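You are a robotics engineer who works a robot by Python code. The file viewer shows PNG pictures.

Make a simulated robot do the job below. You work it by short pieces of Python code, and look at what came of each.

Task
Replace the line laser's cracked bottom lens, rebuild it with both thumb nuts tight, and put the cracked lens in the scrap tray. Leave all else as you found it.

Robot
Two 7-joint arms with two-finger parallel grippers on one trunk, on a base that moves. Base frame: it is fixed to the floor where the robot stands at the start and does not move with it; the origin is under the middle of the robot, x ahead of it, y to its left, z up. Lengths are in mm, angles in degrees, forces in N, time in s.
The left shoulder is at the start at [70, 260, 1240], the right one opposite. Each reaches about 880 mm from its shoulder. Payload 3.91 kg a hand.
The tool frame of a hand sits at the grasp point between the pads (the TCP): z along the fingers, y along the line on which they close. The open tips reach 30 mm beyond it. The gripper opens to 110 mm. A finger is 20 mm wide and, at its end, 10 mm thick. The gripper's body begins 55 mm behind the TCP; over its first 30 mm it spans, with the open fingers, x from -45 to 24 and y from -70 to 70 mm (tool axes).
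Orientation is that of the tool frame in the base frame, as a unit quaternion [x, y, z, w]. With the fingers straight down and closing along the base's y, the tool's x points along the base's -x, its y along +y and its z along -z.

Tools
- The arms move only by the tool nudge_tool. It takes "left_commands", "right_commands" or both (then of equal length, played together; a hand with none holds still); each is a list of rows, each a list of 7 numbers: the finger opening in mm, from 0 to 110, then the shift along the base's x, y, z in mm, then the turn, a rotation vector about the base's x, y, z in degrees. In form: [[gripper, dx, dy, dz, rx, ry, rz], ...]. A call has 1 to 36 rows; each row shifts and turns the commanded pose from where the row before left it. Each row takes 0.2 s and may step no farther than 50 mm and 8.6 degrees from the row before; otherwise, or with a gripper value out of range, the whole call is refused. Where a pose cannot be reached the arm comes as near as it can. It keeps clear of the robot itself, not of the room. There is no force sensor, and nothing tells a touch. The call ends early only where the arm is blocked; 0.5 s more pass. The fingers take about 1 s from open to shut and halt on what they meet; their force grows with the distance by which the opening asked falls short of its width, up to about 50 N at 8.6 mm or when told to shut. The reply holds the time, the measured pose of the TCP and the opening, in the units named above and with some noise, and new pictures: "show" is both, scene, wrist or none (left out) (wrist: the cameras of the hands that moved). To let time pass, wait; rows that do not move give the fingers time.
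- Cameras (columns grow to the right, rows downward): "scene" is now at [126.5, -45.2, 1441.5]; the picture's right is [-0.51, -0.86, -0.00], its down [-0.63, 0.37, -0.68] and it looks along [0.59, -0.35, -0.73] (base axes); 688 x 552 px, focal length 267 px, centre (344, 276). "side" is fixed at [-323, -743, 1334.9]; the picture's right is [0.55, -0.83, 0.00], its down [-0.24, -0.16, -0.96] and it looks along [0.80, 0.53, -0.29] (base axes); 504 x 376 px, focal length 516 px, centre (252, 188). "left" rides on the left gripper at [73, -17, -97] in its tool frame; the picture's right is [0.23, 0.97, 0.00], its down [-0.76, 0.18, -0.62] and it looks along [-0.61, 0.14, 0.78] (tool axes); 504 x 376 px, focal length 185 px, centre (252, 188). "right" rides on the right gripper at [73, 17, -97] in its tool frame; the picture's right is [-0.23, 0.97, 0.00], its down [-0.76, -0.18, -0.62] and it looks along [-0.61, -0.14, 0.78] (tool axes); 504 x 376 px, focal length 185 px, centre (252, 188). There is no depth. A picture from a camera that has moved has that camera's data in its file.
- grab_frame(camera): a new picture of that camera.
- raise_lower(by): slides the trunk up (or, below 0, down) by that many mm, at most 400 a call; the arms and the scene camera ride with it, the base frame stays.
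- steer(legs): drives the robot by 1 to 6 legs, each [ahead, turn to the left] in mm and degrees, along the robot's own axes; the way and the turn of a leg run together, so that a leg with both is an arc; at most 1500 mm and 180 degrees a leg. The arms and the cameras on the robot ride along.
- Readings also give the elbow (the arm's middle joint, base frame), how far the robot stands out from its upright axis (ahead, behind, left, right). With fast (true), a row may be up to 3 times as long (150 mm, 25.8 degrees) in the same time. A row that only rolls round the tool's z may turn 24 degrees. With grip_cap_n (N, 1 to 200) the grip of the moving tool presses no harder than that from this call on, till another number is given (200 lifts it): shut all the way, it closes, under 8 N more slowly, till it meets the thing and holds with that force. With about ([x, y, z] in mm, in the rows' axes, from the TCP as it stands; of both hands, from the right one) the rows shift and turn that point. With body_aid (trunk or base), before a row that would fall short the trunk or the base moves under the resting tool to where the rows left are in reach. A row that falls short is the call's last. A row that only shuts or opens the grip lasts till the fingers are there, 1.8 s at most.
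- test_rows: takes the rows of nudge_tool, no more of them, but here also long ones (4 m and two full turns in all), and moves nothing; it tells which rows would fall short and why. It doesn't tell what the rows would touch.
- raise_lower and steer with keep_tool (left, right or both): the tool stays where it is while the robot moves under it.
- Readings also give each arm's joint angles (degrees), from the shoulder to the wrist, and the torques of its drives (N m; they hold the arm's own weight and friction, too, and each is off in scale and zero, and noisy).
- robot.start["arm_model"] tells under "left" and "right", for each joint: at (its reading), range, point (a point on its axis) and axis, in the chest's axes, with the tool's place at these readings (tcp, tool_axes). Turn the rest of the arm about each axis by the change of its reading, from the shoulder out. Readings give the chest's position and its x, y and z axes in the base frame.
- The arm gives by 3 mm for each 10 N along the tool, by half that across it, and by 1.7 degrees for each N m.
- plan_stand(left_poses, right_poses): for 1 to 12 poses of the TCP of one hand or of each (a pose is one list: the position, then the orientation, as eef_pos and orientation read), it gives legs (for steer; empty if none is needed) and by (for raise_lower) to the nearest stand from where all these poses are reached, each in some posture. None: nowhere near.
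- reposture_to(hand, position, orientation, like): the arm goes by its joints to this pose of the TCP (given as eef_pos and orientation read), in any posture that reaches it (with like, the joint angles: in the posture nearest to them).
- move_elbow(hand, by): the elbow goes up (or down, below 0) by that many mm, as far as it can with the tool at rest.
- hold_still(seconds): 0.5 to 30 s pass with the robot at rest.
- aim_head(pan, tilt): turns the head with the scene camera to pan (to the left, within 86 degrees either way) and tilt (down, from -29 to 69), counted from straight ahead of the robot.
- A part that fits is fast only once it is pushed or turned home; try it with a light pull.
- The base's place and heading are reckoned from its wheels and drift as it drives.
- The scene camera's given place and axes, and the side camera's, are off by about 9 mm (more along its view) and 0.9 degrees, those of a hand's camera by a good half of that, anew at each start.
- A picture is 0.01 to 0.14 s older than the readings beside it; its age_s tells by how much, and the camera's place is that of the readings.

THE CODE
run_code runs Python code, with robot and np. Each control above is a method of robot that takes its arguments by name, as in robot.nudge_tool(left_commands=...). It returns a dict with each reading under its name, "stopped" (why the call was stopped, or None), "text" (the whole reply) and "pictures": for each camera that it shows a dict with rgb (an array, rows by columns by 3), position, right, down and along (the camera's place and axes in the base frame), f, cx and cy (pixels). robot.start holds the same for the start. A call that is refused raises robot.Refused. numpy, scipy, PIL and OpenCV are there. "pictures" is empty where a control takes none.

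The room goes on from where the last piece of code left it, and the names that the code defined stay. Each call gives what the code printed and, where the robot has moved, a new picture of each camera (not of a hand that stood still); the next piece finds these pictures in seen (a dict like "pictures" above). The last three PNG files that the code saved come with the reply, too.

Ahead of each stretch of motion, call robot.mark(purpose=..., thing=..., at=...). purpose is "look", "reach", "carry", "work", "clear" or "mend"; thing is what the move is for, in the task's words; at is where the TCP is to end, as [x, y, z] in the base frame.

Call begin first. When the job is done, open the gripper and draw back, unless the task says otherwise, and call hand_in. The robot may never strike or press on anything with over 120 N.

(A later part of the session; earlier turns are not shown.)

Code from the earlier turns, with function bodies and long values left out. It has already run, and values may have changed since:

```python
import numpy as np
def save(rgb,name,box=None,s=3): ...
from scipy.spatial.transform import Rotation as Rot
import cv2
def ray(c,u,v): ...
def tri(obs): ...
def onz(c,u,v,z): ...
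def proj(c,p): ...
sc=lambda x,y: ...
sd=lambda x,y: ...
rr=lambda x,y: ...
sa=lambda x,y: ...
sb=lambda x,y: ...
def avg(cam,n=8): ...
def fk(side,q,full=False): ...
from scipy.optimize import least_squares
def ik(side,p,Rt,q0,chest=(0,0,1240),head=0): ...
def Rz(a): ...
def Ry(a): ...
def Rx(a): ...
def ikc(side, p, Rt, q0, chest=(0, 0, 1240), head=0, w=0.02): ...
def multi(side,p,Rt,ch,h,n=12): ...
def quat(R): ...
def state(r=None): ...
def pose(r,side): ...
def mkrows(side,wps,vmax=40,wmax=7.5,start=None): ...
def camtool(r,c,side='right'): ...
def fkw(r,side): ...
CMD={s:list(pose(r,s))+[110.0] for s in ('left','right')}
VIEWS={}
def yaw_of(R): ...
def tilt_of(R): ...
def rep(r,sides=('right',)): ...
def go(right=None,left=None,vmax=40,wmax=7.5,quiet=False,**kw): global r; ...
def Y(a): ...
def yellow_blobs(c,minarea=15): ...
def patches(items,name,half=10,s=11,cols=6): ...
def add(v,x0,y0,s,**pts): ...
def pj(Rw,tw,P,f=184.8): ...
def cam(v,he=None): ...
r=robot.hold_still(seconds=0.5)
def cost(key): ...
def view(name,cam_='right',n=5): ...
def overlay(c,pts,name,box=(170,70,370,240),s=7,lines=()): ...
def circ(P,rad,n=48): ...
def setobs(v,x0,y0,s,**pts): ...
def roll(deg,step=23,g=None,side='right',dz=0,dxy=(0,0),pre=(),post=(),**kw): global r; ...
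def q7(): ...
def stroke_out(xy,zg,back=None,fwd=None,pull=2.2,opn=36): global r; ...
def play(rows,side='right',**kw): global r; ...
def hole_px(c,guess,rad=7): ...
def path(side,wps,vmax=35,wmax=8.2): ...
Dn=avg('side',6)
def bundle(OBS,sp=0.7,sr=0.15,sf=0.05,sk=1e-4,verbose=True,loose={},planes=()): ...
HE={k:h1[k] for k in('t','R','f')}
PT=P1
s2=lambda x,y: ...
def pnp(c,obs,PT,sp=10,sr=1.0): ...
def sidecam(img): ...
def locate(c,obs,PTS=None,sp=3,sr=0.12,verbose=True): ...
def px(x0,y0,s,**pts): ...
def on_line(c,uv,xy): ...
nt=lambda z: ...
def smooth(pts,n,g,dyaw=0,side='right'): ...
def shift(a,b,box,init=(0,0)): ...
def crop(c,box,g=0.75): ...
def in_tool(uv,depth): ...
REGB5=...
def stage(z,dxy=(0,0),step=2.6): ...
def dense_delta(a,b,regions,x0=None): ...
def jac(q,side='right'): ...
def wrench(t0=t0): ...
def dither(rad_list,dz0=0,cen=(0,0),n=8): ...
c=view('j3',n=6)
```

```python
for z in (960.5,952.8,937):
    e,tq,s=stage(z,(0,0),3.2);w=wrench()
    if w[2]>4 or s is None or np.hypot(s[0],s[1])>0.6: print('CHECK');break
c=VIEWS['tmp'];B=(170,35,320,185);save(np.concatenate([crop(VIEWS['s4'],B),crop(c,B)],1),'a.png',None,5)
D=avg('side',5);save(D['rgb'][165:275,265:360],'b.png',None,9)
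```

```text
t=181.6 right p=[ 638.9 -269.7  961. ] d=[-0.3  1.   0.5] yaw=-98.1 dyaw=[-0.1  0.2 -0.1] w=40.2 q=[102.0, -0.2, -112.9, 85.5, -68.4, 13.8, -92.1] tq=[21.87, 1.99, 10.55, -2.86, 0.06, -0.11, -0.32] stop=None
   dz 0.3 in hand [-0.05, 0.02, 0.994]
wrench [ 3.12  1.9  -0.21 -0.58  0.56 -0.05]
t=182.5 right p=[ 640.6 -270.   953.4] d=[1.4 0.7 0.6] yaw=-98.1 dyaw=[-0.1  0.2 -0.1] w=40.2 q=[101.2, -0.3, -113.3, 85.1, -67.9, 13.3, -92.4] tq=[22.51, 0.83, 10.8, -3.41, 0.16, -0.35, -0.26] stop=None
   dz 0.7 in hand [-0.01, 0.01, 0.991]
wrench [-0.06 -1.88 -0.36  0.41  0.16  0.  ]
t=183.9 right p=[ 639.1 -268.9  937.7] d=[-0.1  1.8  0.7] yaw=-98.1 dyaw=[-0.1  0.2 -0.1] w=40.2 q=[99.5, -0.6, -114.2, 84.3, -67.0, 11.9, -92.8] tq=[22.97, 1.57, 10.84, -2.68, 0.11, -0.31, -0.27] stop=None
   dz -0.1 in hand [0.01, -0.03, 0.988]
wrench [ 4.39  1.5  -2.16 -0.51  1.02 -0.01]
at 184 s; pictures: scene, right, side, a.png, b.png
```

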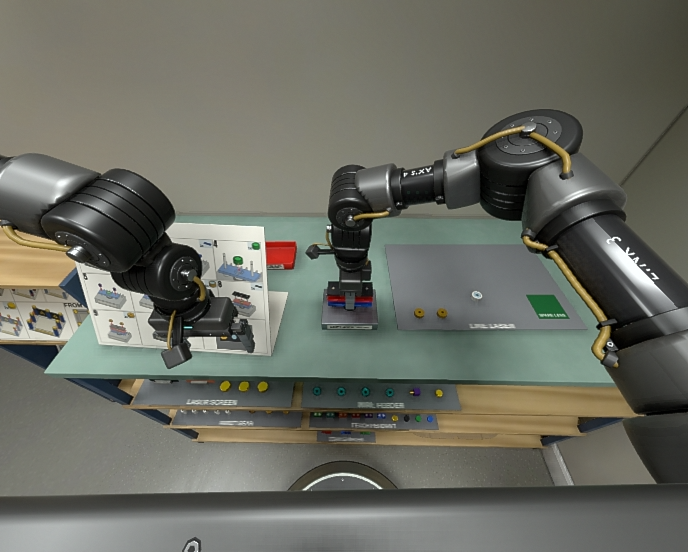

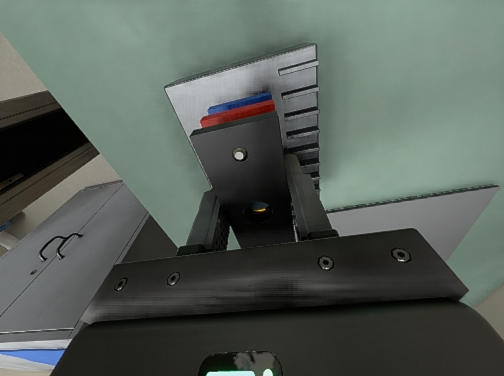

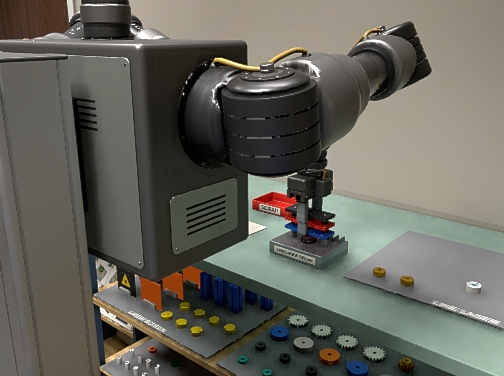

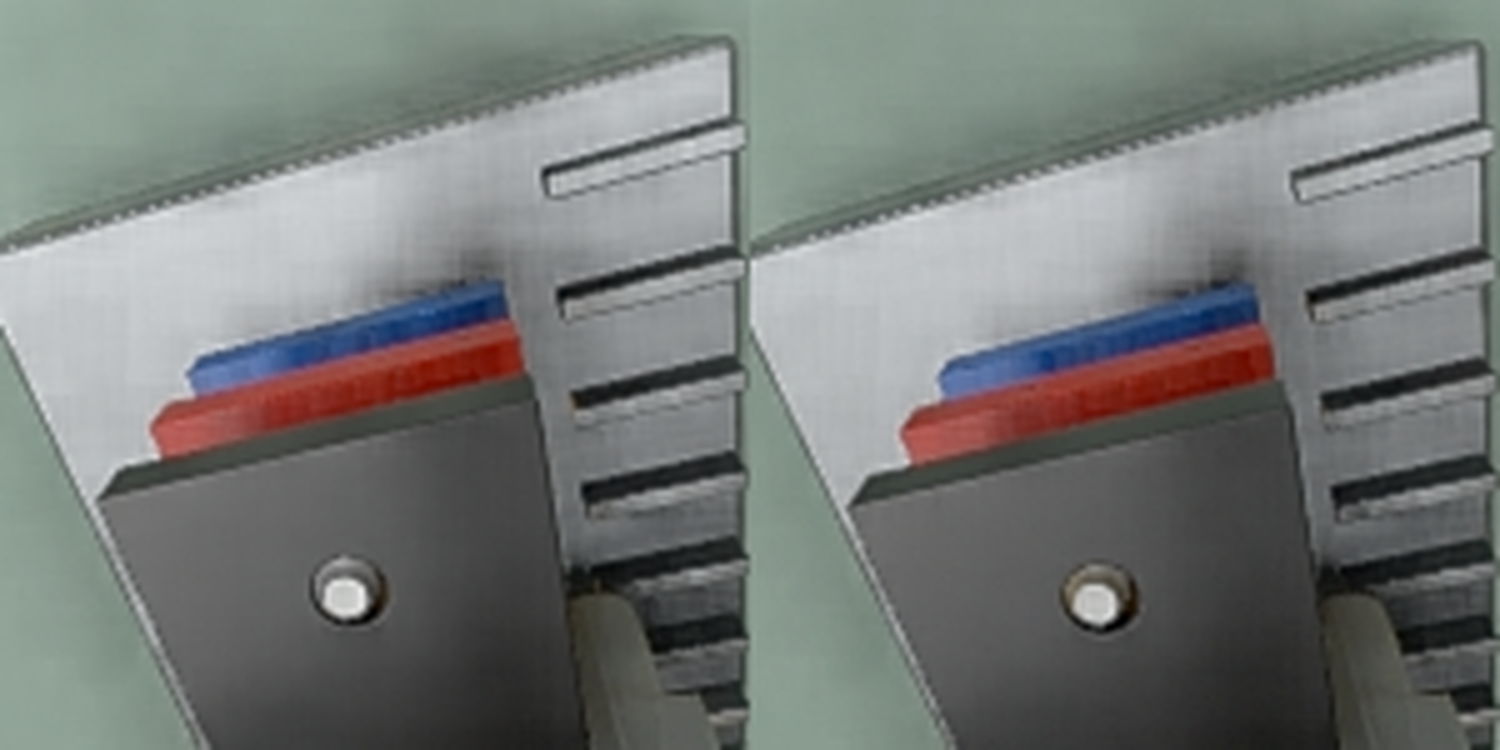

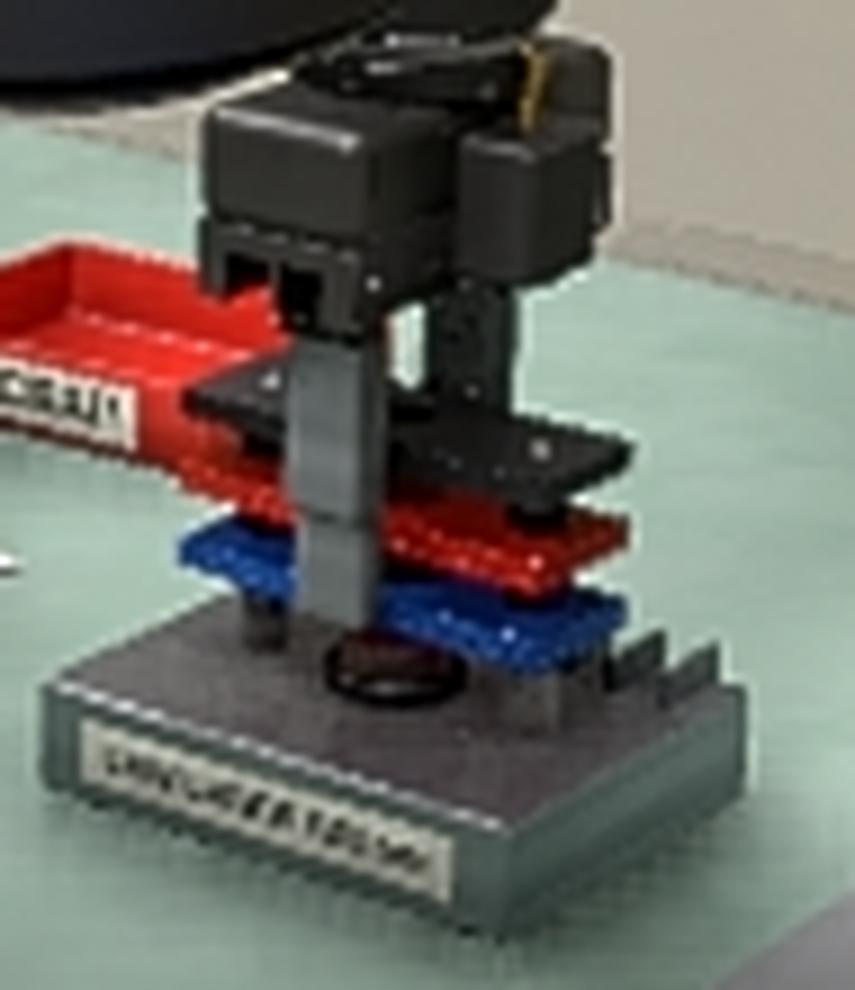

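```python
stage(927.6,(0,0),2.5);wrench()
c=view('t8',n=6)
REG3=[((156,78,178,100),883),((305,36,326,56),883),((276,64,294,82),890),((300,56,326,72),892),((280,88,325,125),890),((470,182,500,205),856),((20,170,80,215),500),((25,225,90,275),500)]
dense_delta(VIEWS['s3'],c,REG3)
robot.mark(purpose='clear',thing="plate stack",at=[639.3,-270.6,1005])
play([[0,0,0,2.4,0,0,0],[52,0,0,0,0,0,0]])
c=view('t9',n=6);dense_delta(VIEWS['s2'],c,REG3)
print('stack',shift(VIEWS['s2'],c,(185,88,285,140)),'rod',shift(VIEWS['s2'],c,(231,154,246,168)))
B=(170,75,310,185);save(np.concatenate([crop(VIEWS['s2'],B),crop(c,B)],1),'a.png',None,5.5)
D=avg('side',5);save(np.concatenate([Dn['rgb'][190:275,265:360],D['rgb'][190:275,265:360]],1),'b.png',None,8)
```

```text
t=184.9 right p=[ 639.5 -270.1  929.6] d=[0.3 0.6 2. ] yaw=-98.0 dyaw=[-0.1  0.2 -0. ] w=40.2 q=[98.7, -0.8, -114.6, 83.8, -66.6, 11.4, -93.0] tq=[19.75, 0.19, 9.14, -2.21, 0.15, -0.05, -0.28] stop=None
   dz 2.0 in hand [0.11, 0.03, 0.985]
wrench [ 2.44 -1.32  5.2   0.2   0.35 -0.02]
moved [-0.    0.4  -0.6  -0.2  -0.01 -0.07] sd [0.06 0.06 0.18 0.06 0.02 0.02] rms 0.49
t=185.8 right p=[ 639.1 -270.5  929.2] d=[-0.1  0.2 -0.8] yaw=-98.0 dyaw=[ 0.   0.3 -0. ] w=52.0 q=[98.7, -0.6, -114.6, 84.1, -66.6, 11.3, -92.9] tq=[21.75, 0.15, 10.28, -2.63, 0.0, -0.1, -0.28] stop=None
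moved [-0.21  0.15 -1.27 -0.25  0.13 -0.04] sd [0.08 0.12 0.18 0.1  0.03 0.05] rms 0.27
stack [0.32, 1.24, 0.989] rod [0.75, 1.93, 0.977]
at 186 s; pictures: scene, right, side, a.png, b.png
```

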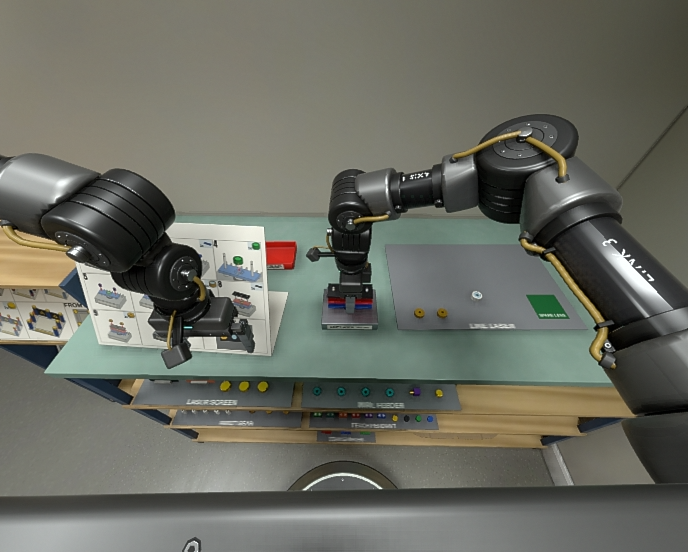

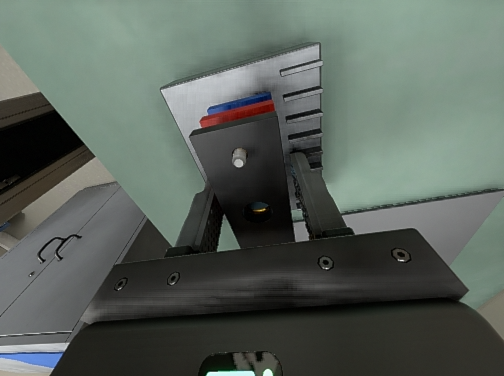

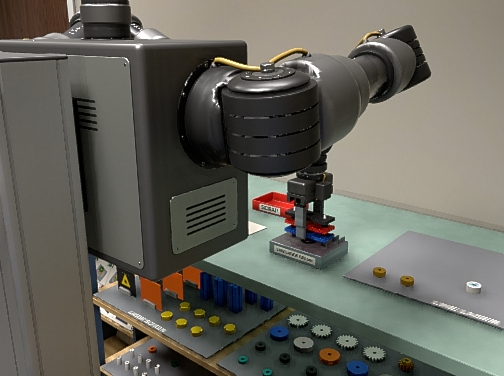

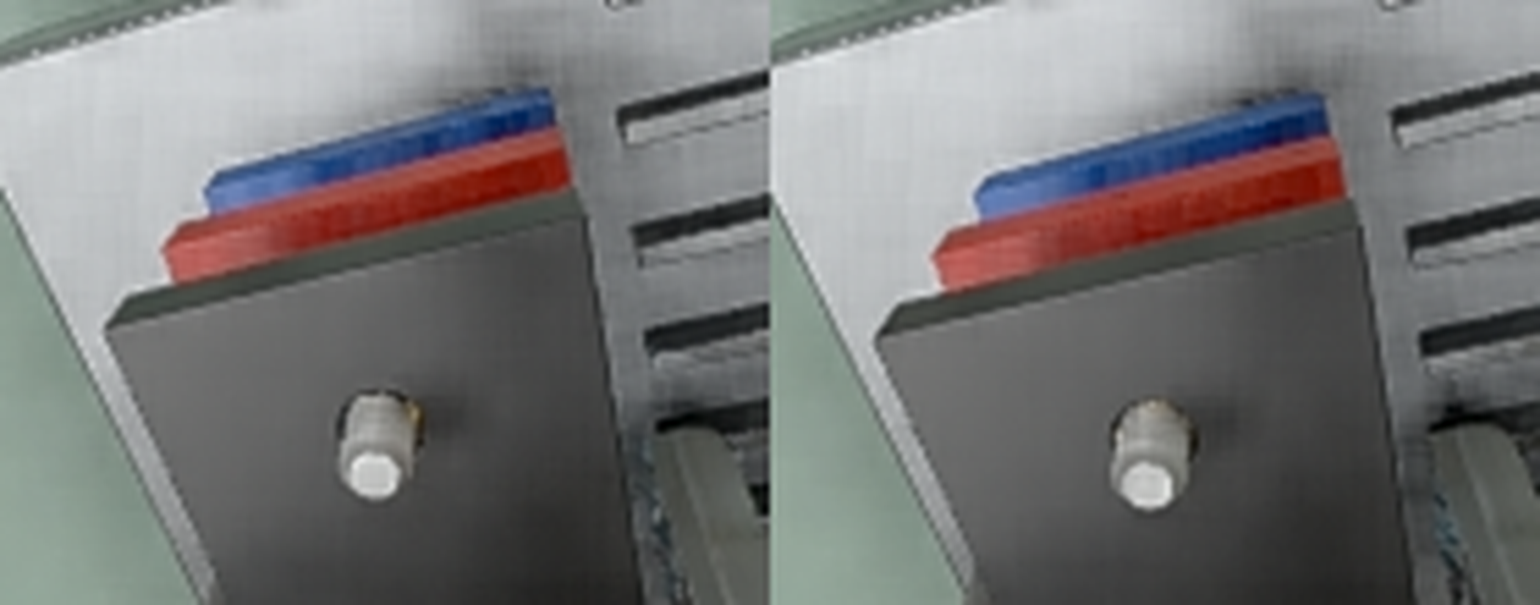

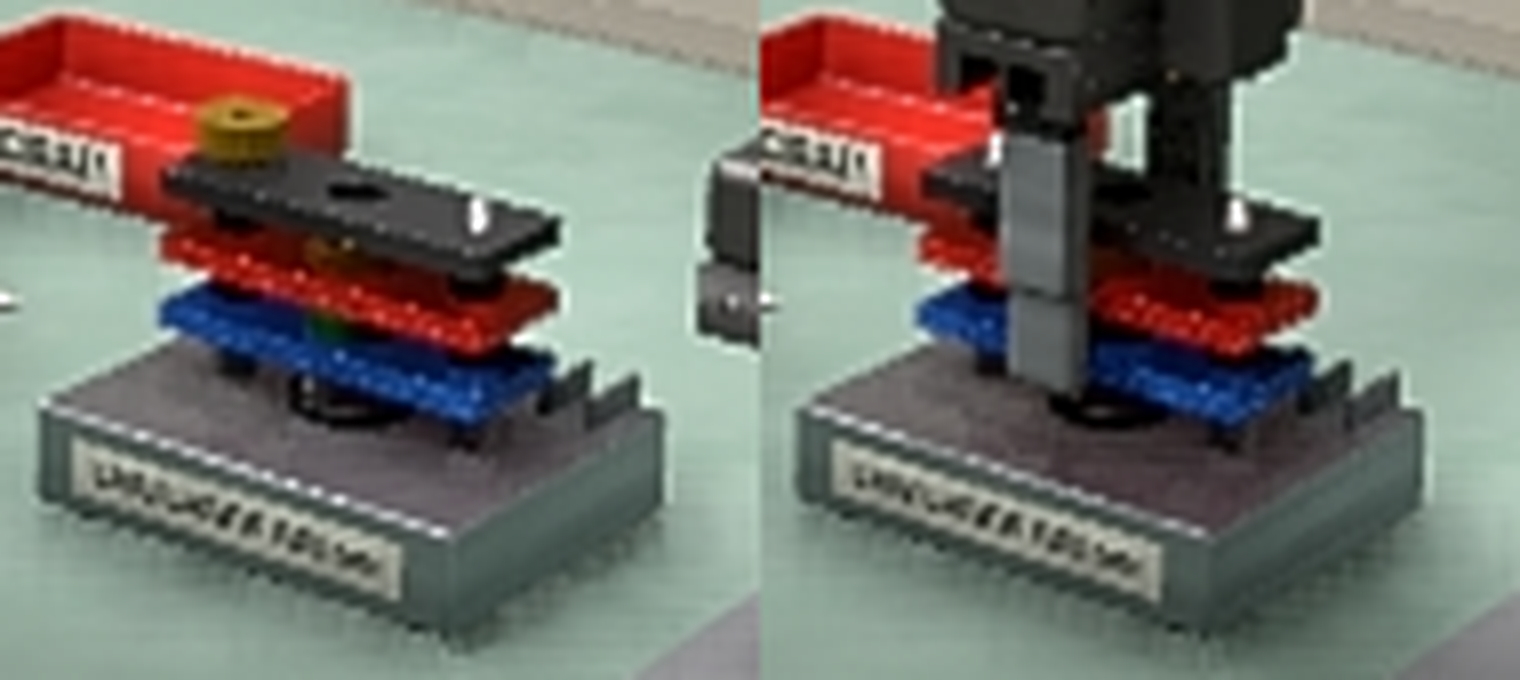

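```python
# level the commanded frame again while rising
Rl=Y(yaw_of(CMD['right'][1]));rv=np.degrees(Rot.from_matrix(Rl@CMD['right'][1].T).as_rotvec());print(rv)
play([[52,0,0,15,*rv],[52,0,0,25,0,0,0],[52,0,0,28,0,0,0]])
robot.mark(purpose='reach',thing="right thumb nut on the mat",at=[605.3,-447,892])
p0=CMD['right'][0]
rows=smooth([(p0[0],p0[1],1020),(620,-370,1010),(605.5,-447,990),(605.5,-447,915)],11,40,dyaw=38)
print((np.cumsum(np.array(rows)[:,1:4],0)+p0))
play(rows)
c=view('u1',n=6);print(c['pk']-c['pc'])
NM={'mR':np.array([605.3,-447,871.3]),'mL':np.array([597.8,-505.7,871.3]),'mFL':PT['mFL']}
overlay(cam(c),NM,'a.png',(120,60,380,240),5.5)
```

```text
[ 0.2 -0.  -0. ]
t=187.0 right p=[ 640.7 -267.1  998.3] d=[1.5 3.6 0.3] yaw=-98.0 dyaw=[ 0.3  0.1 -0. ] w=52.0 q=[105.7, 0.5, -111.8, 86.6, -69.0, 17.1, -91.7] tq=[21.12, 1.16, 9.97, -3.62, -0.02, -0.02, -0.32] stop=None
[[ 639.2 -271.  1007.8]
 [ 636.6 -284.4 1016.2]
 [ 632.  -308.  1016. ]
 [ 626.5 -336.5 1013.2]
 [ 620.4 -368.1 1008.6]
 [ 614.3 -400.5 1002. ]
 [ 608.7 -429.9  990.3]
 [ 605.9 -444.8  966.2]
 [ 605.5 -446.9  942.2]
 [ 605.5 -447.   924.8]
 [ 605.5 -447.   915. ]]
t=189.5 right p=[ 606.6 -446.1  915.4] d=[1.1 0.9 0.4] yaw=-60.1 dyaw=[ 0.   0.  -0.1] w=39.6 q=[102.3, 23.3, -123.9, 103.0, -59.3, 4.8, -138.4] tq=[20.51, -0.79, 9.71, -2.05, 0.06, -0.15, -0.31] stop=None
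[1.4 2.  0.7]
at 190 s; pictures: scene, right, side, a.png
```

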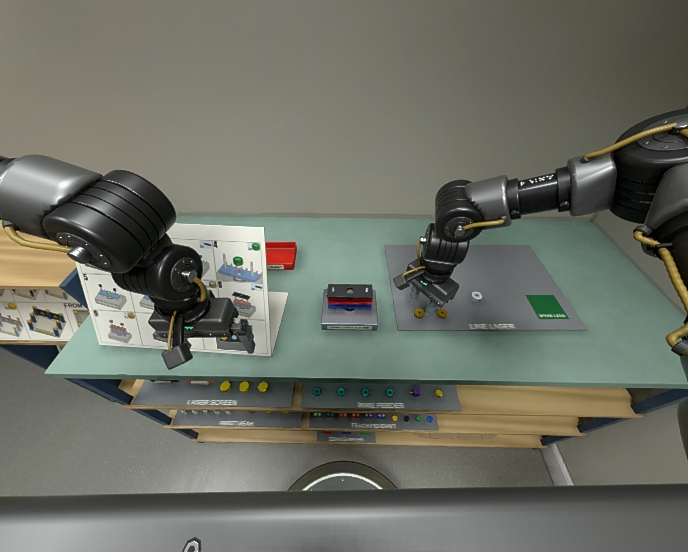

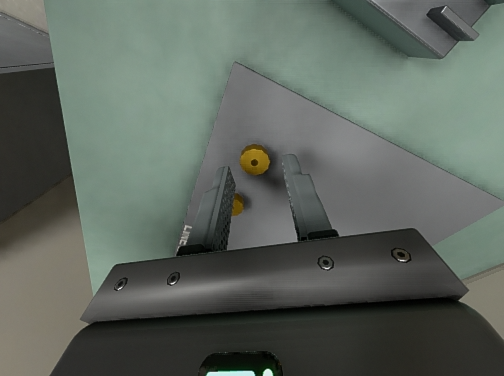

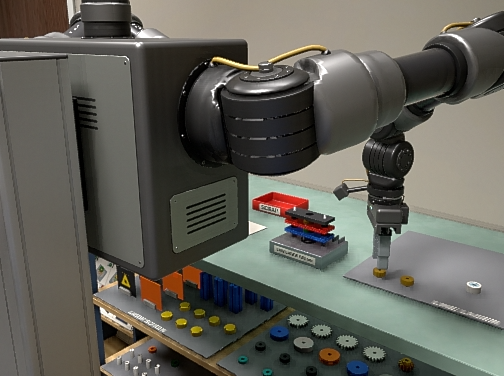

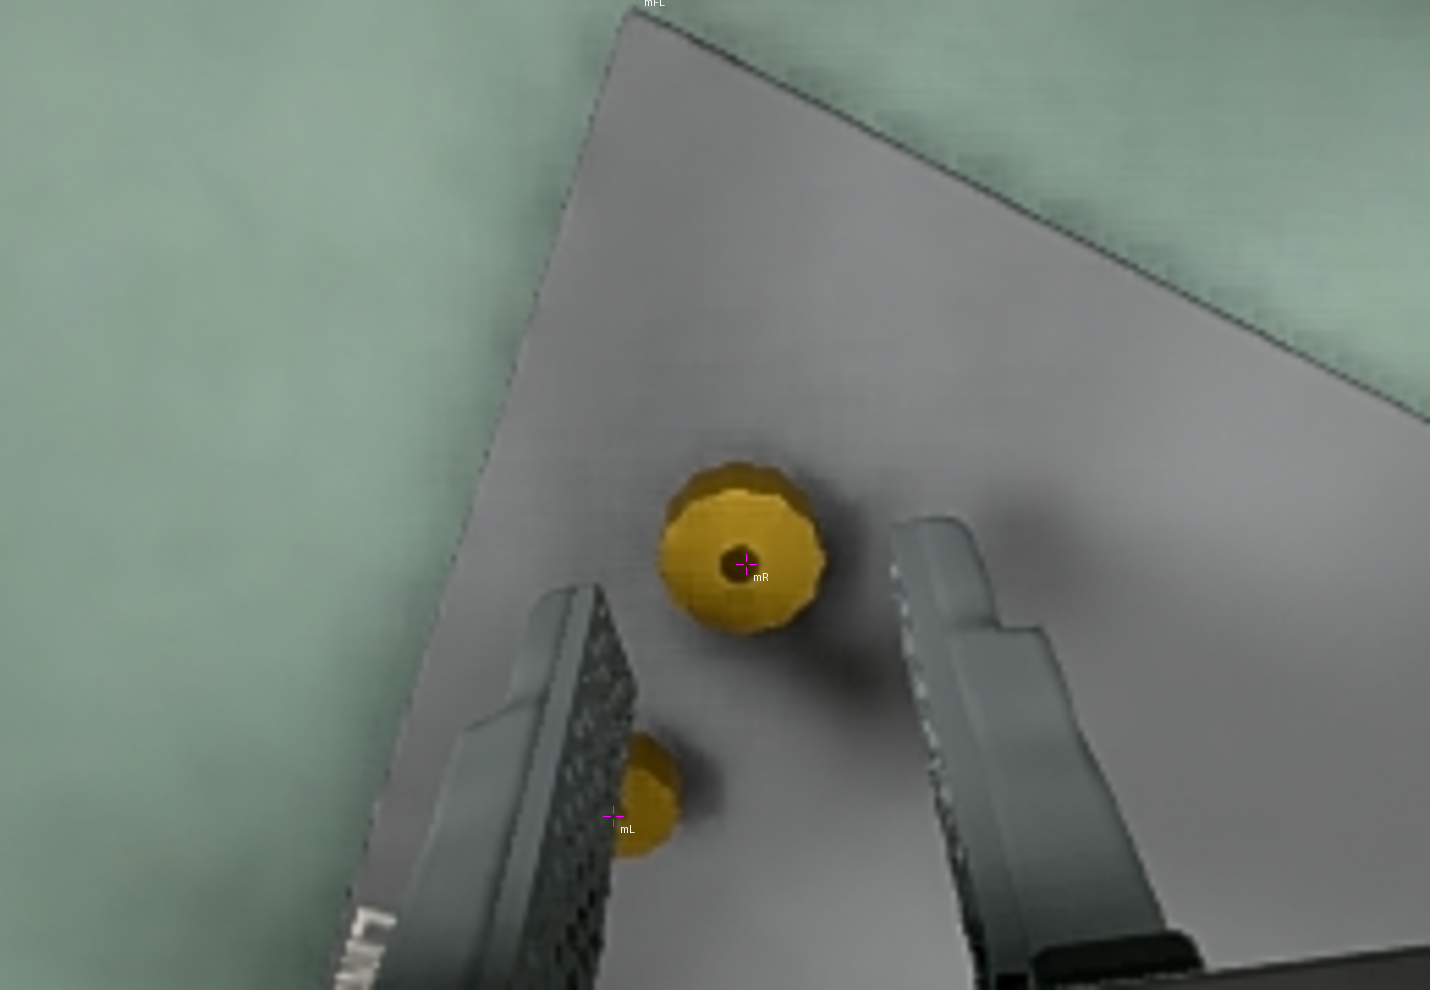

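```python
from scipy.ndimage import map_coordinates
def nut_edges(c,guess,rmax=24):
    im=c['rgb'].astype(float);y=(im[...,0]+im[...,1])/2-im[...,2];y=y/(im.sum(2)/3+15)
    pts=[]
    for a in np.radians(np.arange(0,360,5)):
        rs=np.arange(7,rmax,0.1);u=guess[0]+rs*np.cos(a);v=guess[1]+rs*np.sin(a)
        p=map_coordinates(y,[v-0.5,u-0.5],order=1)
        yy=map_coordinates((im[...,0]+im[...,1])/2-im[...,2],[v-0.5,u-0.5],order=1)
        idx=np.where(p>0.45)[0]
        if len(idx)==0: continue
        j=idx[0]
        while j+1<len(p) and p[j+1]>0.45: j+=1
        if j<25 or j>len(p)-22: continue
        hi,lo=yy[j-20],yy[j+20];th=(hi+lo)/2
        k=j-20+np.argmax(yy[j-20:j+21]<th);pts.append((u[k],v[k]))
    return np.array(pts)
def pj_tool(P): 
    q=(np.atleast_2d(P)-HE['t'])@HE['R'];return np.c_[252+HE['f']*q[:,0]/q[:,2],188+HE['f']*q[:,1]/q[:,2]]
def fit_nut(c,guess,R=None,h=None,depth=None):
    E=nut_edges(c,guess);an=np.radians(np.arange(0,360,6))
    def un(x): return (x[0],x[1],x[2] if depth is None else depth,x[3] if R is None else R,x[4] if h is None else h)
    def f(x):
        X,Yy,Z,Rr,hh=un(x);C=np.c_[X+Rr*np.cos(an),Yy+Rr*np.sin(an)]
        Q=pj_tool(np.r_[np.c_[C,np.full(len(an),Z)],np.c_[C,np.full(len(an),Z+hh)]])
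        H=cv2.convexHull((Q).astype(np.float32))
        return np.r_[[cv2.pointPolygonTest(H,(float(u),float(v)),True) for u,v in E],1e-3*(x-x0)]
    e=in_tool(guess,30);x0=np.array([e[0],e[1],30,12.3,10.])
    s=least_squares(f,x0,loss='soft_l1',f_scale=0.3,diff_step=None,x_scale=1,jac=lambda x:np.array([(f(x+0.03*np.eye(5)[i])-f(x-0.03*np.eye(5)[i]))/0.06 for i in range(5)]).T)
    return np.array(un(s.x)),len(E),np.sqrt(np.mean(s.fun**2))
with np.printoptions(precision=2):
    print('v4',fit_nut(VIEWS['v4'],(257.5,175),depth=20.9))
    print('v3',fit_nut(VIEWS['v3'],(247.5,158),depth=50.9))
    print('w1',fit_nut(VIEWS['w1'],(257.3,161),depth=43.7))
```

```text
v4 (array([-0.16,  0.39, 20.9 , 12.33,  9.35]), 72, np.float64(0.27454833929120215))
v3 (array([-0.74, -8.47, 50.9 , 12.37,  9.25]), 72, np.float64(0.34871636571651343))
w1 (array([-2.14, -0.63, 43.7 , 12.18,  9.92]), 72, np.float64(0.3606577917233619))
at 190 s; pictures: none, as the robot has not moved
```

```python
RN,HN=12.3,9.5
with np.printoptions(precision=2):
    x,n,rms=fit_nut(VIEWS['u1'],(254.5,160),RN,HN);print(x,n,rms, 'by hole',in_tool((254.4,162.5),VIEWS['u1']['p'][2]-871.3))
e=in_tool((254.4,162.5),44.2);w=VIEWS['u1']['R']@[e[0],e[1],0];t=CMD['right'][0]+w;print(t)
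play(path('right',[((t[0],t[1],903),0,38,2),((t[0],t[1],892.3),0,35,2)]))
c=view('u2',n=6);print(c['pk']-c['pc'])
with np.printoptions(precision=2): print(fit_nut(c,(257.5,175),RN,HN),hole_px(c,(257,178)))
save(c['rgb'],'a.png',(215,135,300,210),10)
```

```text
[-1.06 -2.34 44.98 12.3   9.5 ] 72 0.3300365749844246 by hole [ 0.04 -2.43 44.07]
[ 603.4 -448.3  915. ]
t=190.7 right p=[ 602.5 -447.3  894.4] d=[-0.9  1.   2.1] yaw=-60.0 dyaw=[ 0.2  0.  -0. ] w=35.8 q=[99.7, 23.2, -124.7, 102.1, -58.1, 2.7, -139.2] tq=[20.32, -2.18, 10.3, -1.54, 0.1, -0.15, -0.23] stop=None
[-0.6  0.8 -0.7]
(array([-0.38,  1.5 , 21.45, 12.3 ,  9.5 ]), 72, np.float64(0.36172147477130095)) [259.28 177.72]
at 191 s; pictures: scene, right, side, a.png
```

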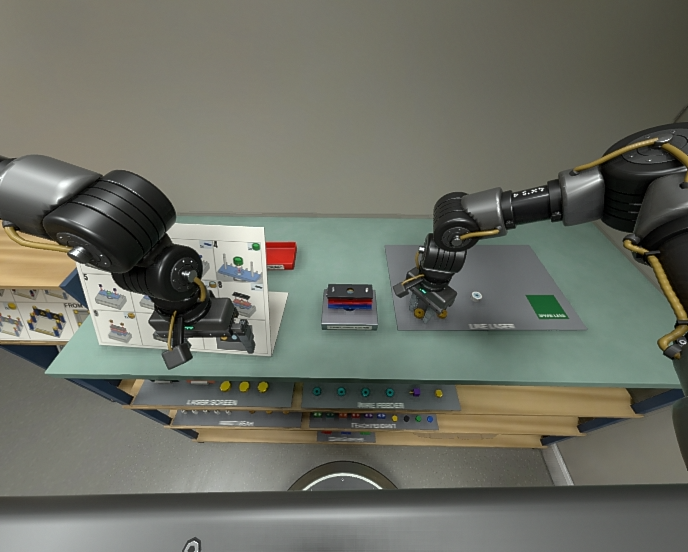

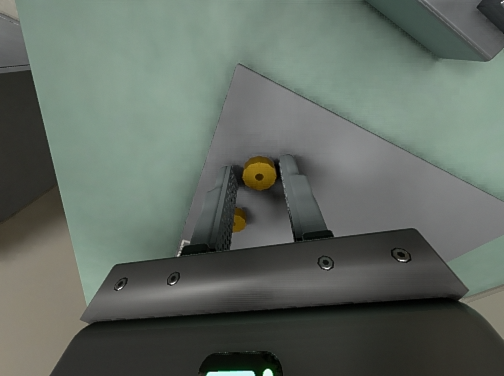

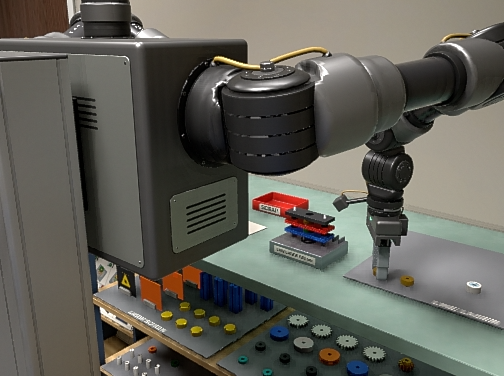

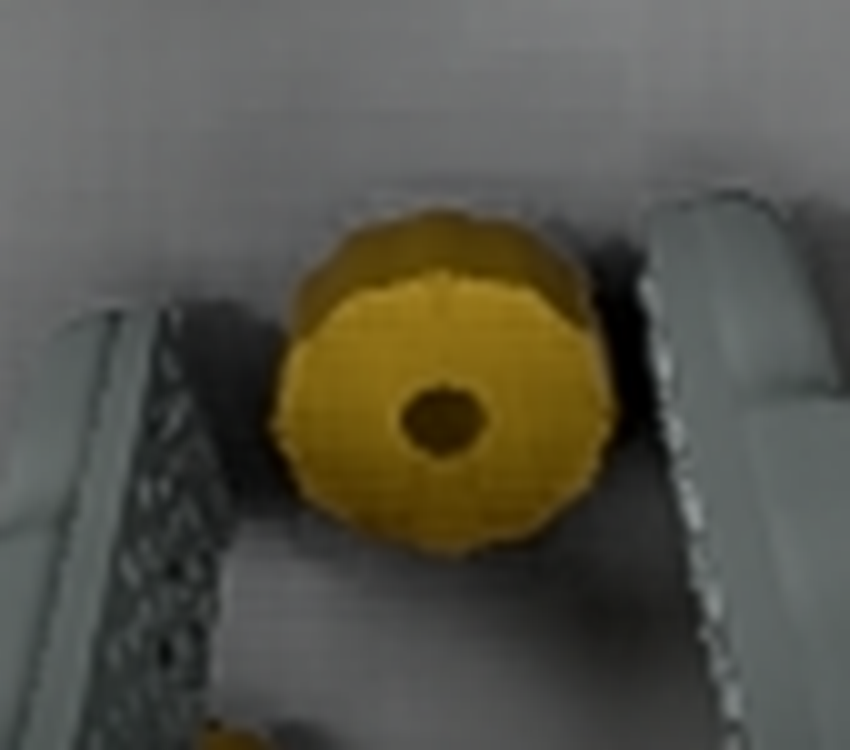

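```python
w=c['R']@[-0.2,1.3,0]
play([[30,w[0],w[1],0,0,0,0],[0,0,0,0,0,0,0]],grip_cap_n=20)
robot.mark(purpose='carry',thing="right thumb nut, onto its post",at=[634.2,-309.5,988])
p0=CMD['right'][0]
rows=smooth([(p0[0],p0[1],1005),(625,-350,1018),(634,-309.5,1016),(634,-309.5,995)],14,0,dyaw=40)
print((np.cumsum(np.array(rows)[:,1:4],0)+p0)[4:])
play(rows)
c=view('u3',n=8);print(c['pk']-c['pc'],hole_px(c,(257,178)))
PB={k:PT[k] for k in('bFL','bBL','bFR','bBR','mFL','rL','rR','kFL','kFR','kBL','kBR')}
overlay(cam(c),PB,'a.png',(190,10,400,220),6)
```

```text
t=192.0 right p=[ 604.5 -446.1  894. ] d=[-0.1  1.7  1.7] yaw=-60.0 dyaw=[ 0.1  0.2 -0. ] w=25.0 q=[99.7, 23.1, -124.6, 101.6, -58.1, 3.0, -139.4] tq=[21.18, -0.85, 9.92, -1.27, 0.09, -0.16, -0.26] stop=None
[[ 605.2 -445.1  968.5]
 [ 607.  -436.5  991.3]
 [ 611.  -416.9 1006.7]
 [ 616.1 -392.5 1012.3]
 [ 621.1 -368.6 1015.1]
 [ 625.8 -346.7 1016.8]
 [ 630.  -327.6 1016.9]
 [ 633.2 -313.  1012.5]
 [ 634.  -309.5 1001.9]
 [ 634.  -309.5  995. ]]
t=195.5 right p=[ 634.9 -310.   994.8] d=[ 0.9 -0.5 -0.2] yaw=-19.8 dyaw=[0.  0.  0.2] w=25.0 q=[110.6, 4.2, -120.4, 93.6, -60.1, 18.8, -167.5] tq=[21.7, 1.39, 9.95, -4.08, -0.07, -0.01, -0.23] stop=None
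[ 3.2  0.5 -0.6] [257.3 177. ]
at 195 s; pictures: scene, right, side, a.png
```

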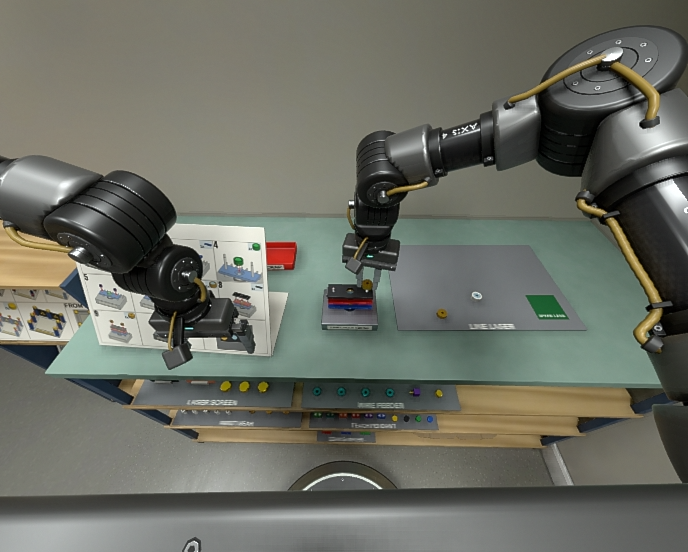

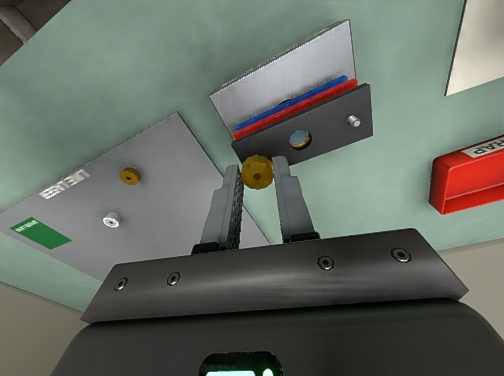

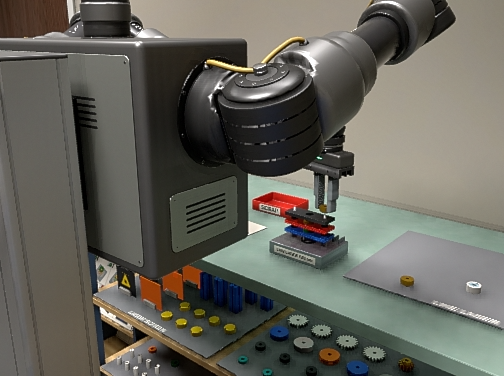

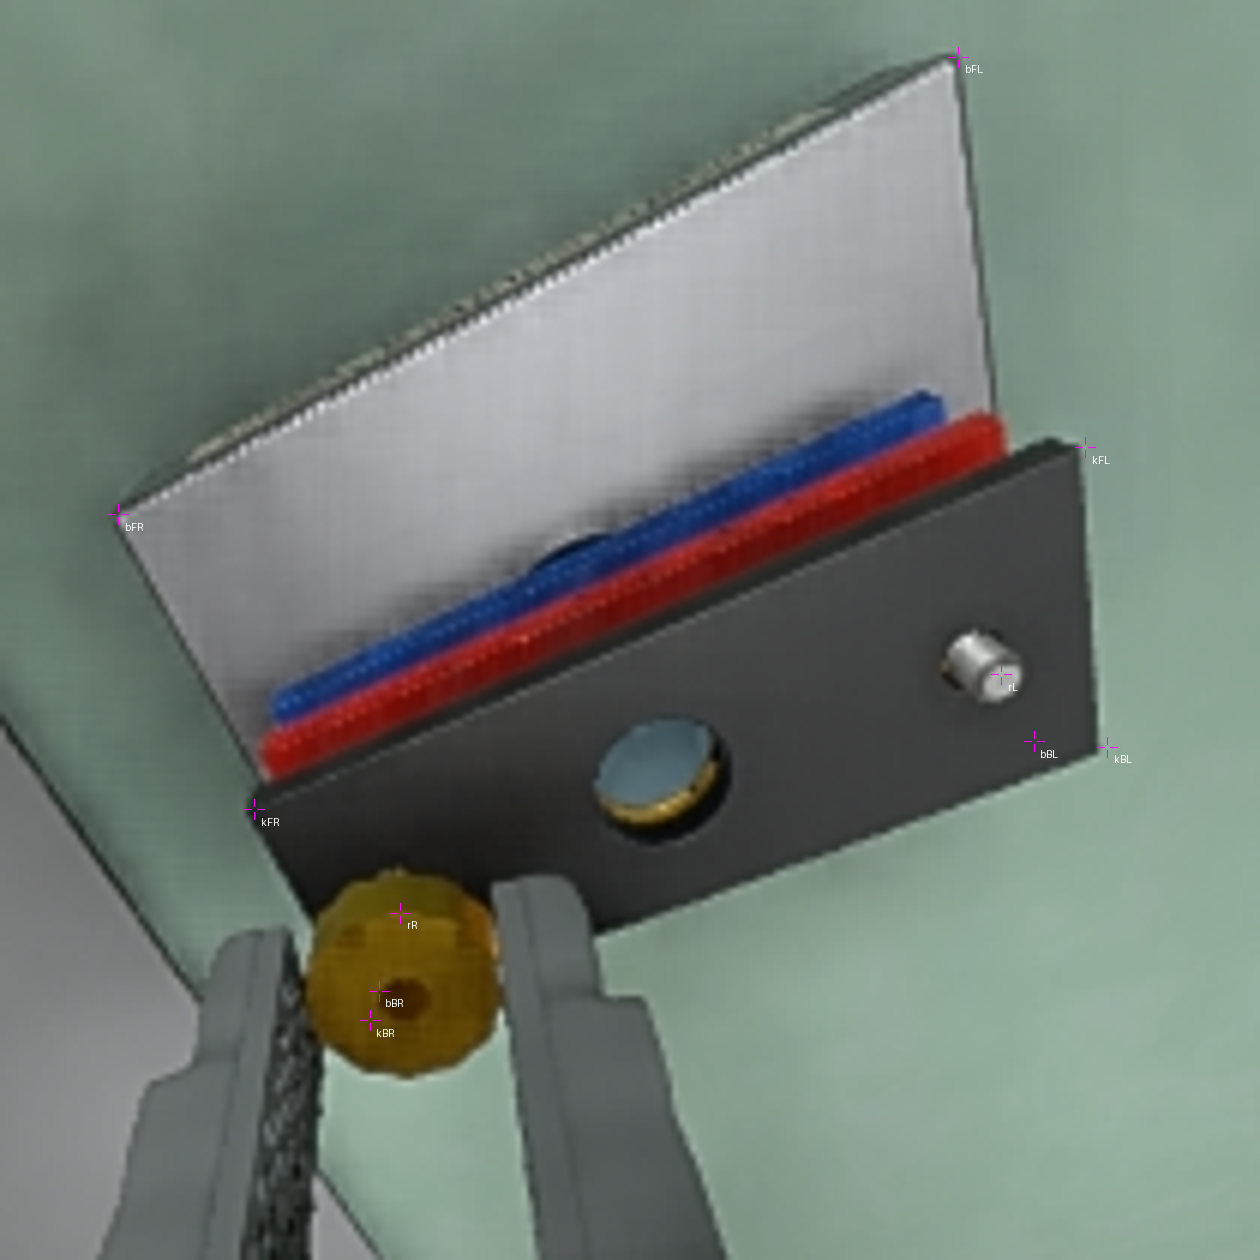

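```python
ob=px(190,10,6,bFL=(955,59),bFR=(115,520),rL=(1000,682),kFL=(1079,450),kBL=(1099,751),kFR=(249,808))
d=locate(VIEWS['u3'],ob);d2=locate(VIEWS['u3'],{k:ob[k] for k in('bFL','bFR','rL')})
with np.printoptions(precision=2):
    fx=fit_nut(c,(257.5,175),RN,HN);print(fx)
    for v in ('oR1','oRup','v8'): print(v,fit_nut(VIEWS[v],(257.5,175),RN,HN))
    e=in_tool((257.3,177.0),21.7);print(e)
    for dd in (d,d2): print('nut - post',(dd['p']+dd['R']@[e[0],e[1],35])-PT['rR'])
REGN=[((203,88,222,106),883),((340,12,360,32),883),((250,50,290,80),883),((165,106,188,124),857),((10,215,70,255),857),((38,170,95,200),857),((430,150,504,215),875),((440,80,470,100),856)]
x=dense_delta(VIEWS['oR1'],c,REGN,(0,0,7));print(VIEWS['oR1']['p'])
```

```text
loc [ 635.66 -308.75  994.49] true-cmd [ 1.66  0.75 -0.51] rot [-0.03  0.01  0.1 ] yaw -19.71 rms 0.41
loc [ 635.18 -308.8   993.66] true-cmd [ 1.18  0.7  -1.34] rot [-0.01 -0.02 -0.14] yaw -19.95 rms 0.1
(array([-0.12, -0.11, 23.51, 12.3 ,  9.5 ]), 72, np.float64(0.3354160911886722))
oR1 (array([-0.4 , -0.25, 22.11, 12.3 ,  9.5 ]), 72, np.float64(0.40111638030815566))
oRup (array([-0.5 , -0.23, 22.26, 12.3 ,  9.5 ]), 72, np.float64(0.38031197254766264))
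v8 (array([-0.68, -0.31, 22.01, 12.3 ,  9.5 ]), 72, np.float64(0.37669567696407175))
[ 0.15 -0.   21.7 ]
nut - post [1.   0.7  7.09]
nut - post [0.54 0.66 6.26]
skip (10, 215, 70, 255) [4.63, -1.17, 0.385]
moved [2.48 0.09 7.01 0.12 0.25 1.13] sd [0.42 0.33 0.2  0.11 0.18 0.04] rms 0.38
[ 633.3 -309.   987.3]
at 195 s; pictures: none, as the robot has not moved
```

```python
play([[0,-1.0,-0.6,-2.2,0,0,0],[0,0,0,-2.0,0,0,0]])
c=view('u4',n=8);print(c['pk']-c['pc'],hole_px(c,(257,178)))
def track(a,b,ob,half=7,x0=(0,0,0)):
    out={};dd=dict(a);dd['p']=a['p']+np.array(x0,float)
    for k,uv in ob.items():
        u,v=int(round(uv[0])),int(round(uv[1]));ini=proj(cam(dd),PT[k])-proj(cam(a),PT[k])
        s=shift(a,b,(max(u-half,0),max(v-half,0),u+half,v+half),ini)
        if s is not None and s[2]>0.85: out[k]=uv+s[:2]
    return out
ob4=track(VIEWS['u3'],c,ob,x0=(-1,-0.6,-4));print(ob4.keys())
d=locate(c,ob4);d2=locate(c,{k:ob4[k] for k in('bFL','bFR','rL')})
for dd in (d,d2): print('nut - post',np.round((dd['p']+dd['R']@[0,0,36])-PT['rR'],2).tolist())
D=avg('side',5);save(D['rgb'][190:235,300:345],'b.png',None,18)
```

```text
t=196.1 right p=[ 632.9 -310.2  991.3] d=[-0.1 -0.1  0.5] yaw=-19.9 dyaw=[0.  0.  0.1] w=25.0 q=[110.2, 4.3, -120.5, 93.9, -60.0, 18.2, -167.2] tq=[21.18, 1.31, 10.18, -3.42, 0.04, -0.17, -0.22] stop=None
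[ 1.1 -0.1 -0.8] [257.6 177.4]
dict_keys(['bFL', 'bFR', 'rL', 'kFL', 'kBL', 'kFR'])
loc [ 634.47 -309.54  990.9 ] true-cmd [1.47 0.56 0.1 ] rot [-0.02  0.01  0.1 ] yaw -19.82 rms 0.42
loc [ 634.07 -309.54  990.11] true-cmd [ 1.07  0.56 -0.69] rot [-0.01 -0.03 -0.09] yaw -20.01 rms 0.14
nut - post [-0.04, -0.13, 2.5]
nut - post [-0.41, -0.13, 1.71]
at 196 s; pictures: scene, right, side, b.png
```

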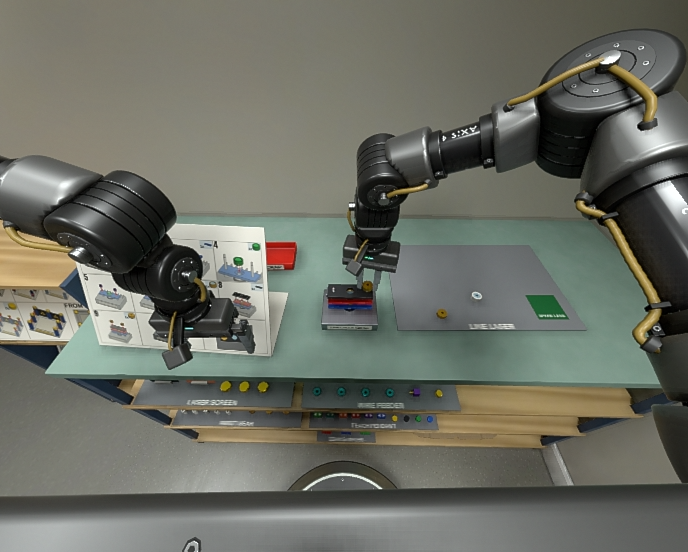

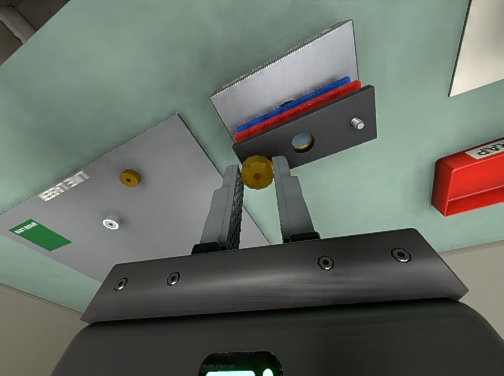

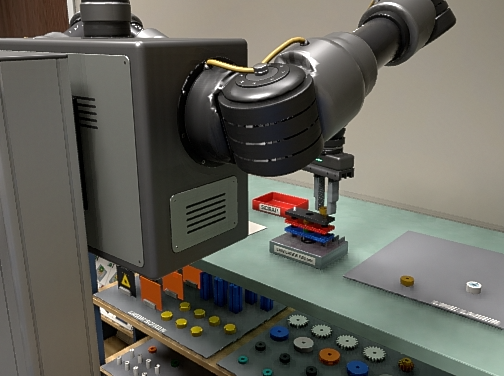

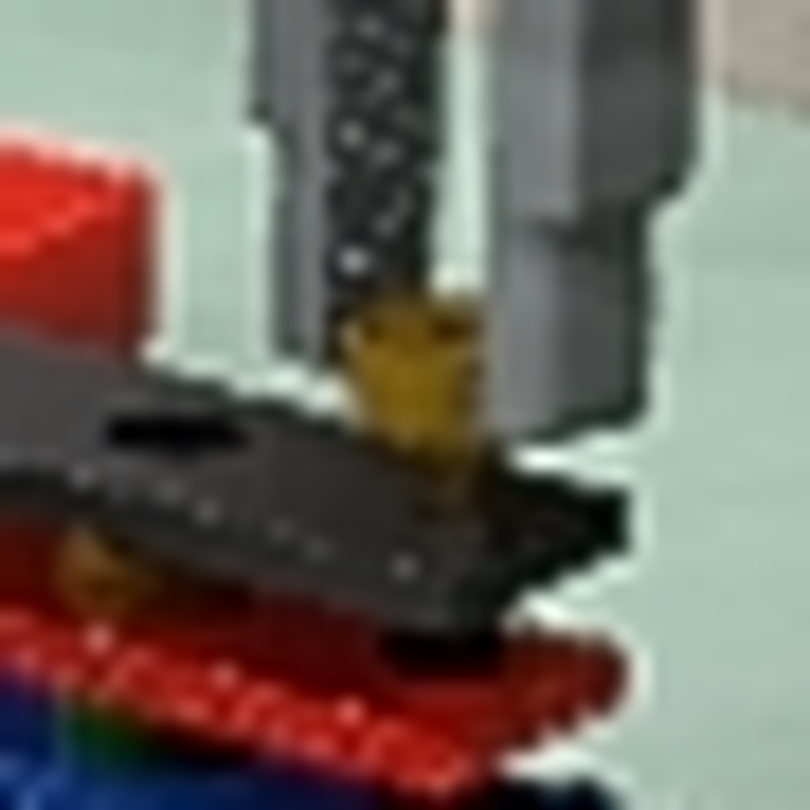

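```python
robot.mark(purpose='work',thing="right thumb nut, screwing on",at=[634.2,-309.5,982])
play([[0,0.15,0.1,-2,0,0,0],[0,0,0,-2,0,0,0],[0,0,0,-2,0,0,0]])
c=view('u5',n=6);print(c['pk']-c['pc'],hole_px(c,(257,178)))
ob5=track(VIEWS['u4'],c,ob4,x0=(0,0,-4));d=locate(c,ob5);d2=locate(c,{k:ob5[k] for k in('bFL','bFR','rL')})
for dd in (d,d2): print('nut - post',np.round((dd['p']+dd['R']@[0,0,36])-PT['rR'],2).tolist())
t0n=np.array([21.4,1.35,10.06,-3.7,0,-0.09,-0.25]);wrench(t0n)
```

```text
t=196.8 right p=[ 634.5 -309.5  986.3] d=[1.4 0.5 1.5] yaw=-19.8 dyaw=[-0.  -0.1  0.2] w=25.0 q=[109.7, 4.2, -120.6, 93.9, -59.8, 17.6, -167.2] tq=[18.17, 0.06, 8.5, -2.49, 0.19, 0.16, -0.25] stop=None
[-0.3 -0.2  1.6] [257.  176.7]
loc [ 634.69 -309.08  986.51] true-cmd [1.54 0.92 1.71] rot [-0.02  0.02  0.09] yaw -19.72 rms 0.49
loc [ 634.19 -309.14  985.57] true-cmd [1.04 0.86 0.77] rot [ 0.   -0.02 -0.14] yaw -19.95 rms 0.15
nut - post [0.24, 0.31, -1.89]
nut - post [-0.23, 0.27, -2.83]
wrench [ 1.05 -1.09  7.13  0.07 -0.03 -0.  ]
at 197 s; pictures: scene, right, side
```

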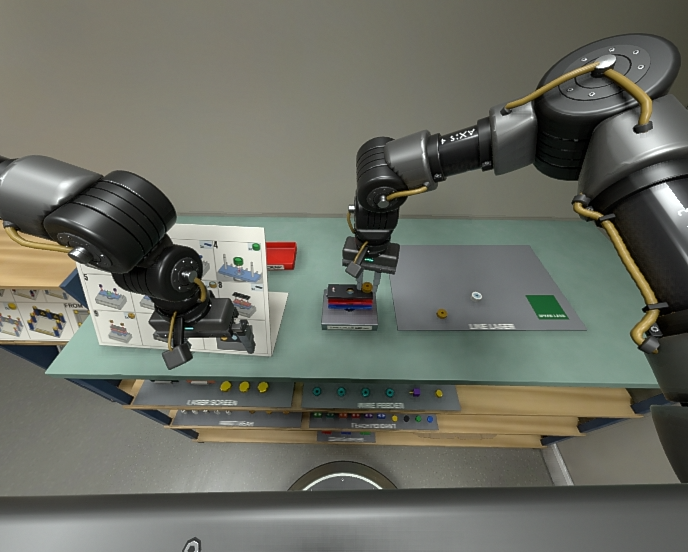

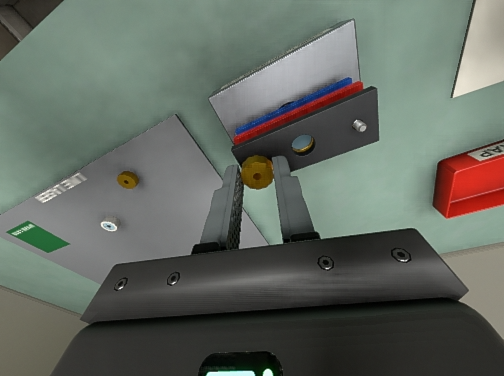

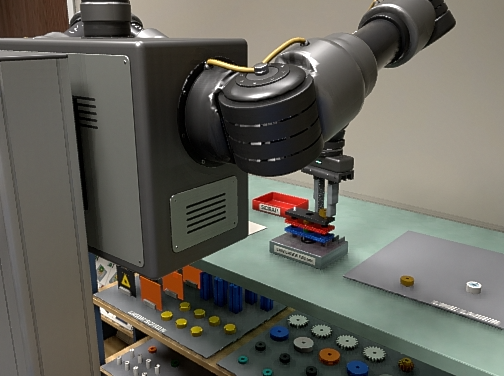

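```python
roll(-332,dz=-0.3,dxy=(0.5,0.3),step=20);inR=332
c=view('u6',n=4);print(c['pk']-c['pc'],hole_px(c,(257,178)));wrench(t0n)
play([[0,0,0,3.3,0,0,0],[0,0,0,0,0,0,0]])
c2=view('u7',n=4);print(c2['pk']-c2['pc'],'view shift',shift(c,c2,(300,125,360,175)));wrench(t0n)
overlay(cam(c2),PB,'a.png',(190,40,400,220),6)
```

```text
t=200.9 right p=[ 632.9 -309.3  985.1] d=[-0.8  0.4  0.6] yaw=7.8 dyaw=[-0.2  0.2 -0.2] w=24.6 q=[102.8, 6.7, -108.9, 91.2, -72.6, 12.5, 160.4] tq=[21.69, -1.16, 11.65, -2.31, 0.59, 0.13, -0.23] stop=None
[ 0.8  0.1 -0.4] [257.6 177.9]
wrench [ 5.02 -4.36 -1.8   0.44  0.81  0.02]
t=201.4 right p=[ 633.1 -309.4  985.2] d=[-0.5  0.3 -2.6] yaw=7.8 dyaw=[-0.4  0.4 -0.2] w=24.6 q=[102.9, 6.6, -108.9, 91.0, -72.8, 12.8, 160.3] tq=[24.63, -0.2, 13.63, -4.33, 0.55, -0.52, -0.31] stop=None
[ 0.7 -1.3 -3.2] view shift [0.29, -0.15, 0.988]
wrench [-0.9  -5.04 -7.54  0.87  0.28 -0.06]
at 201 s; pictures: scene, right, side, a.png
```

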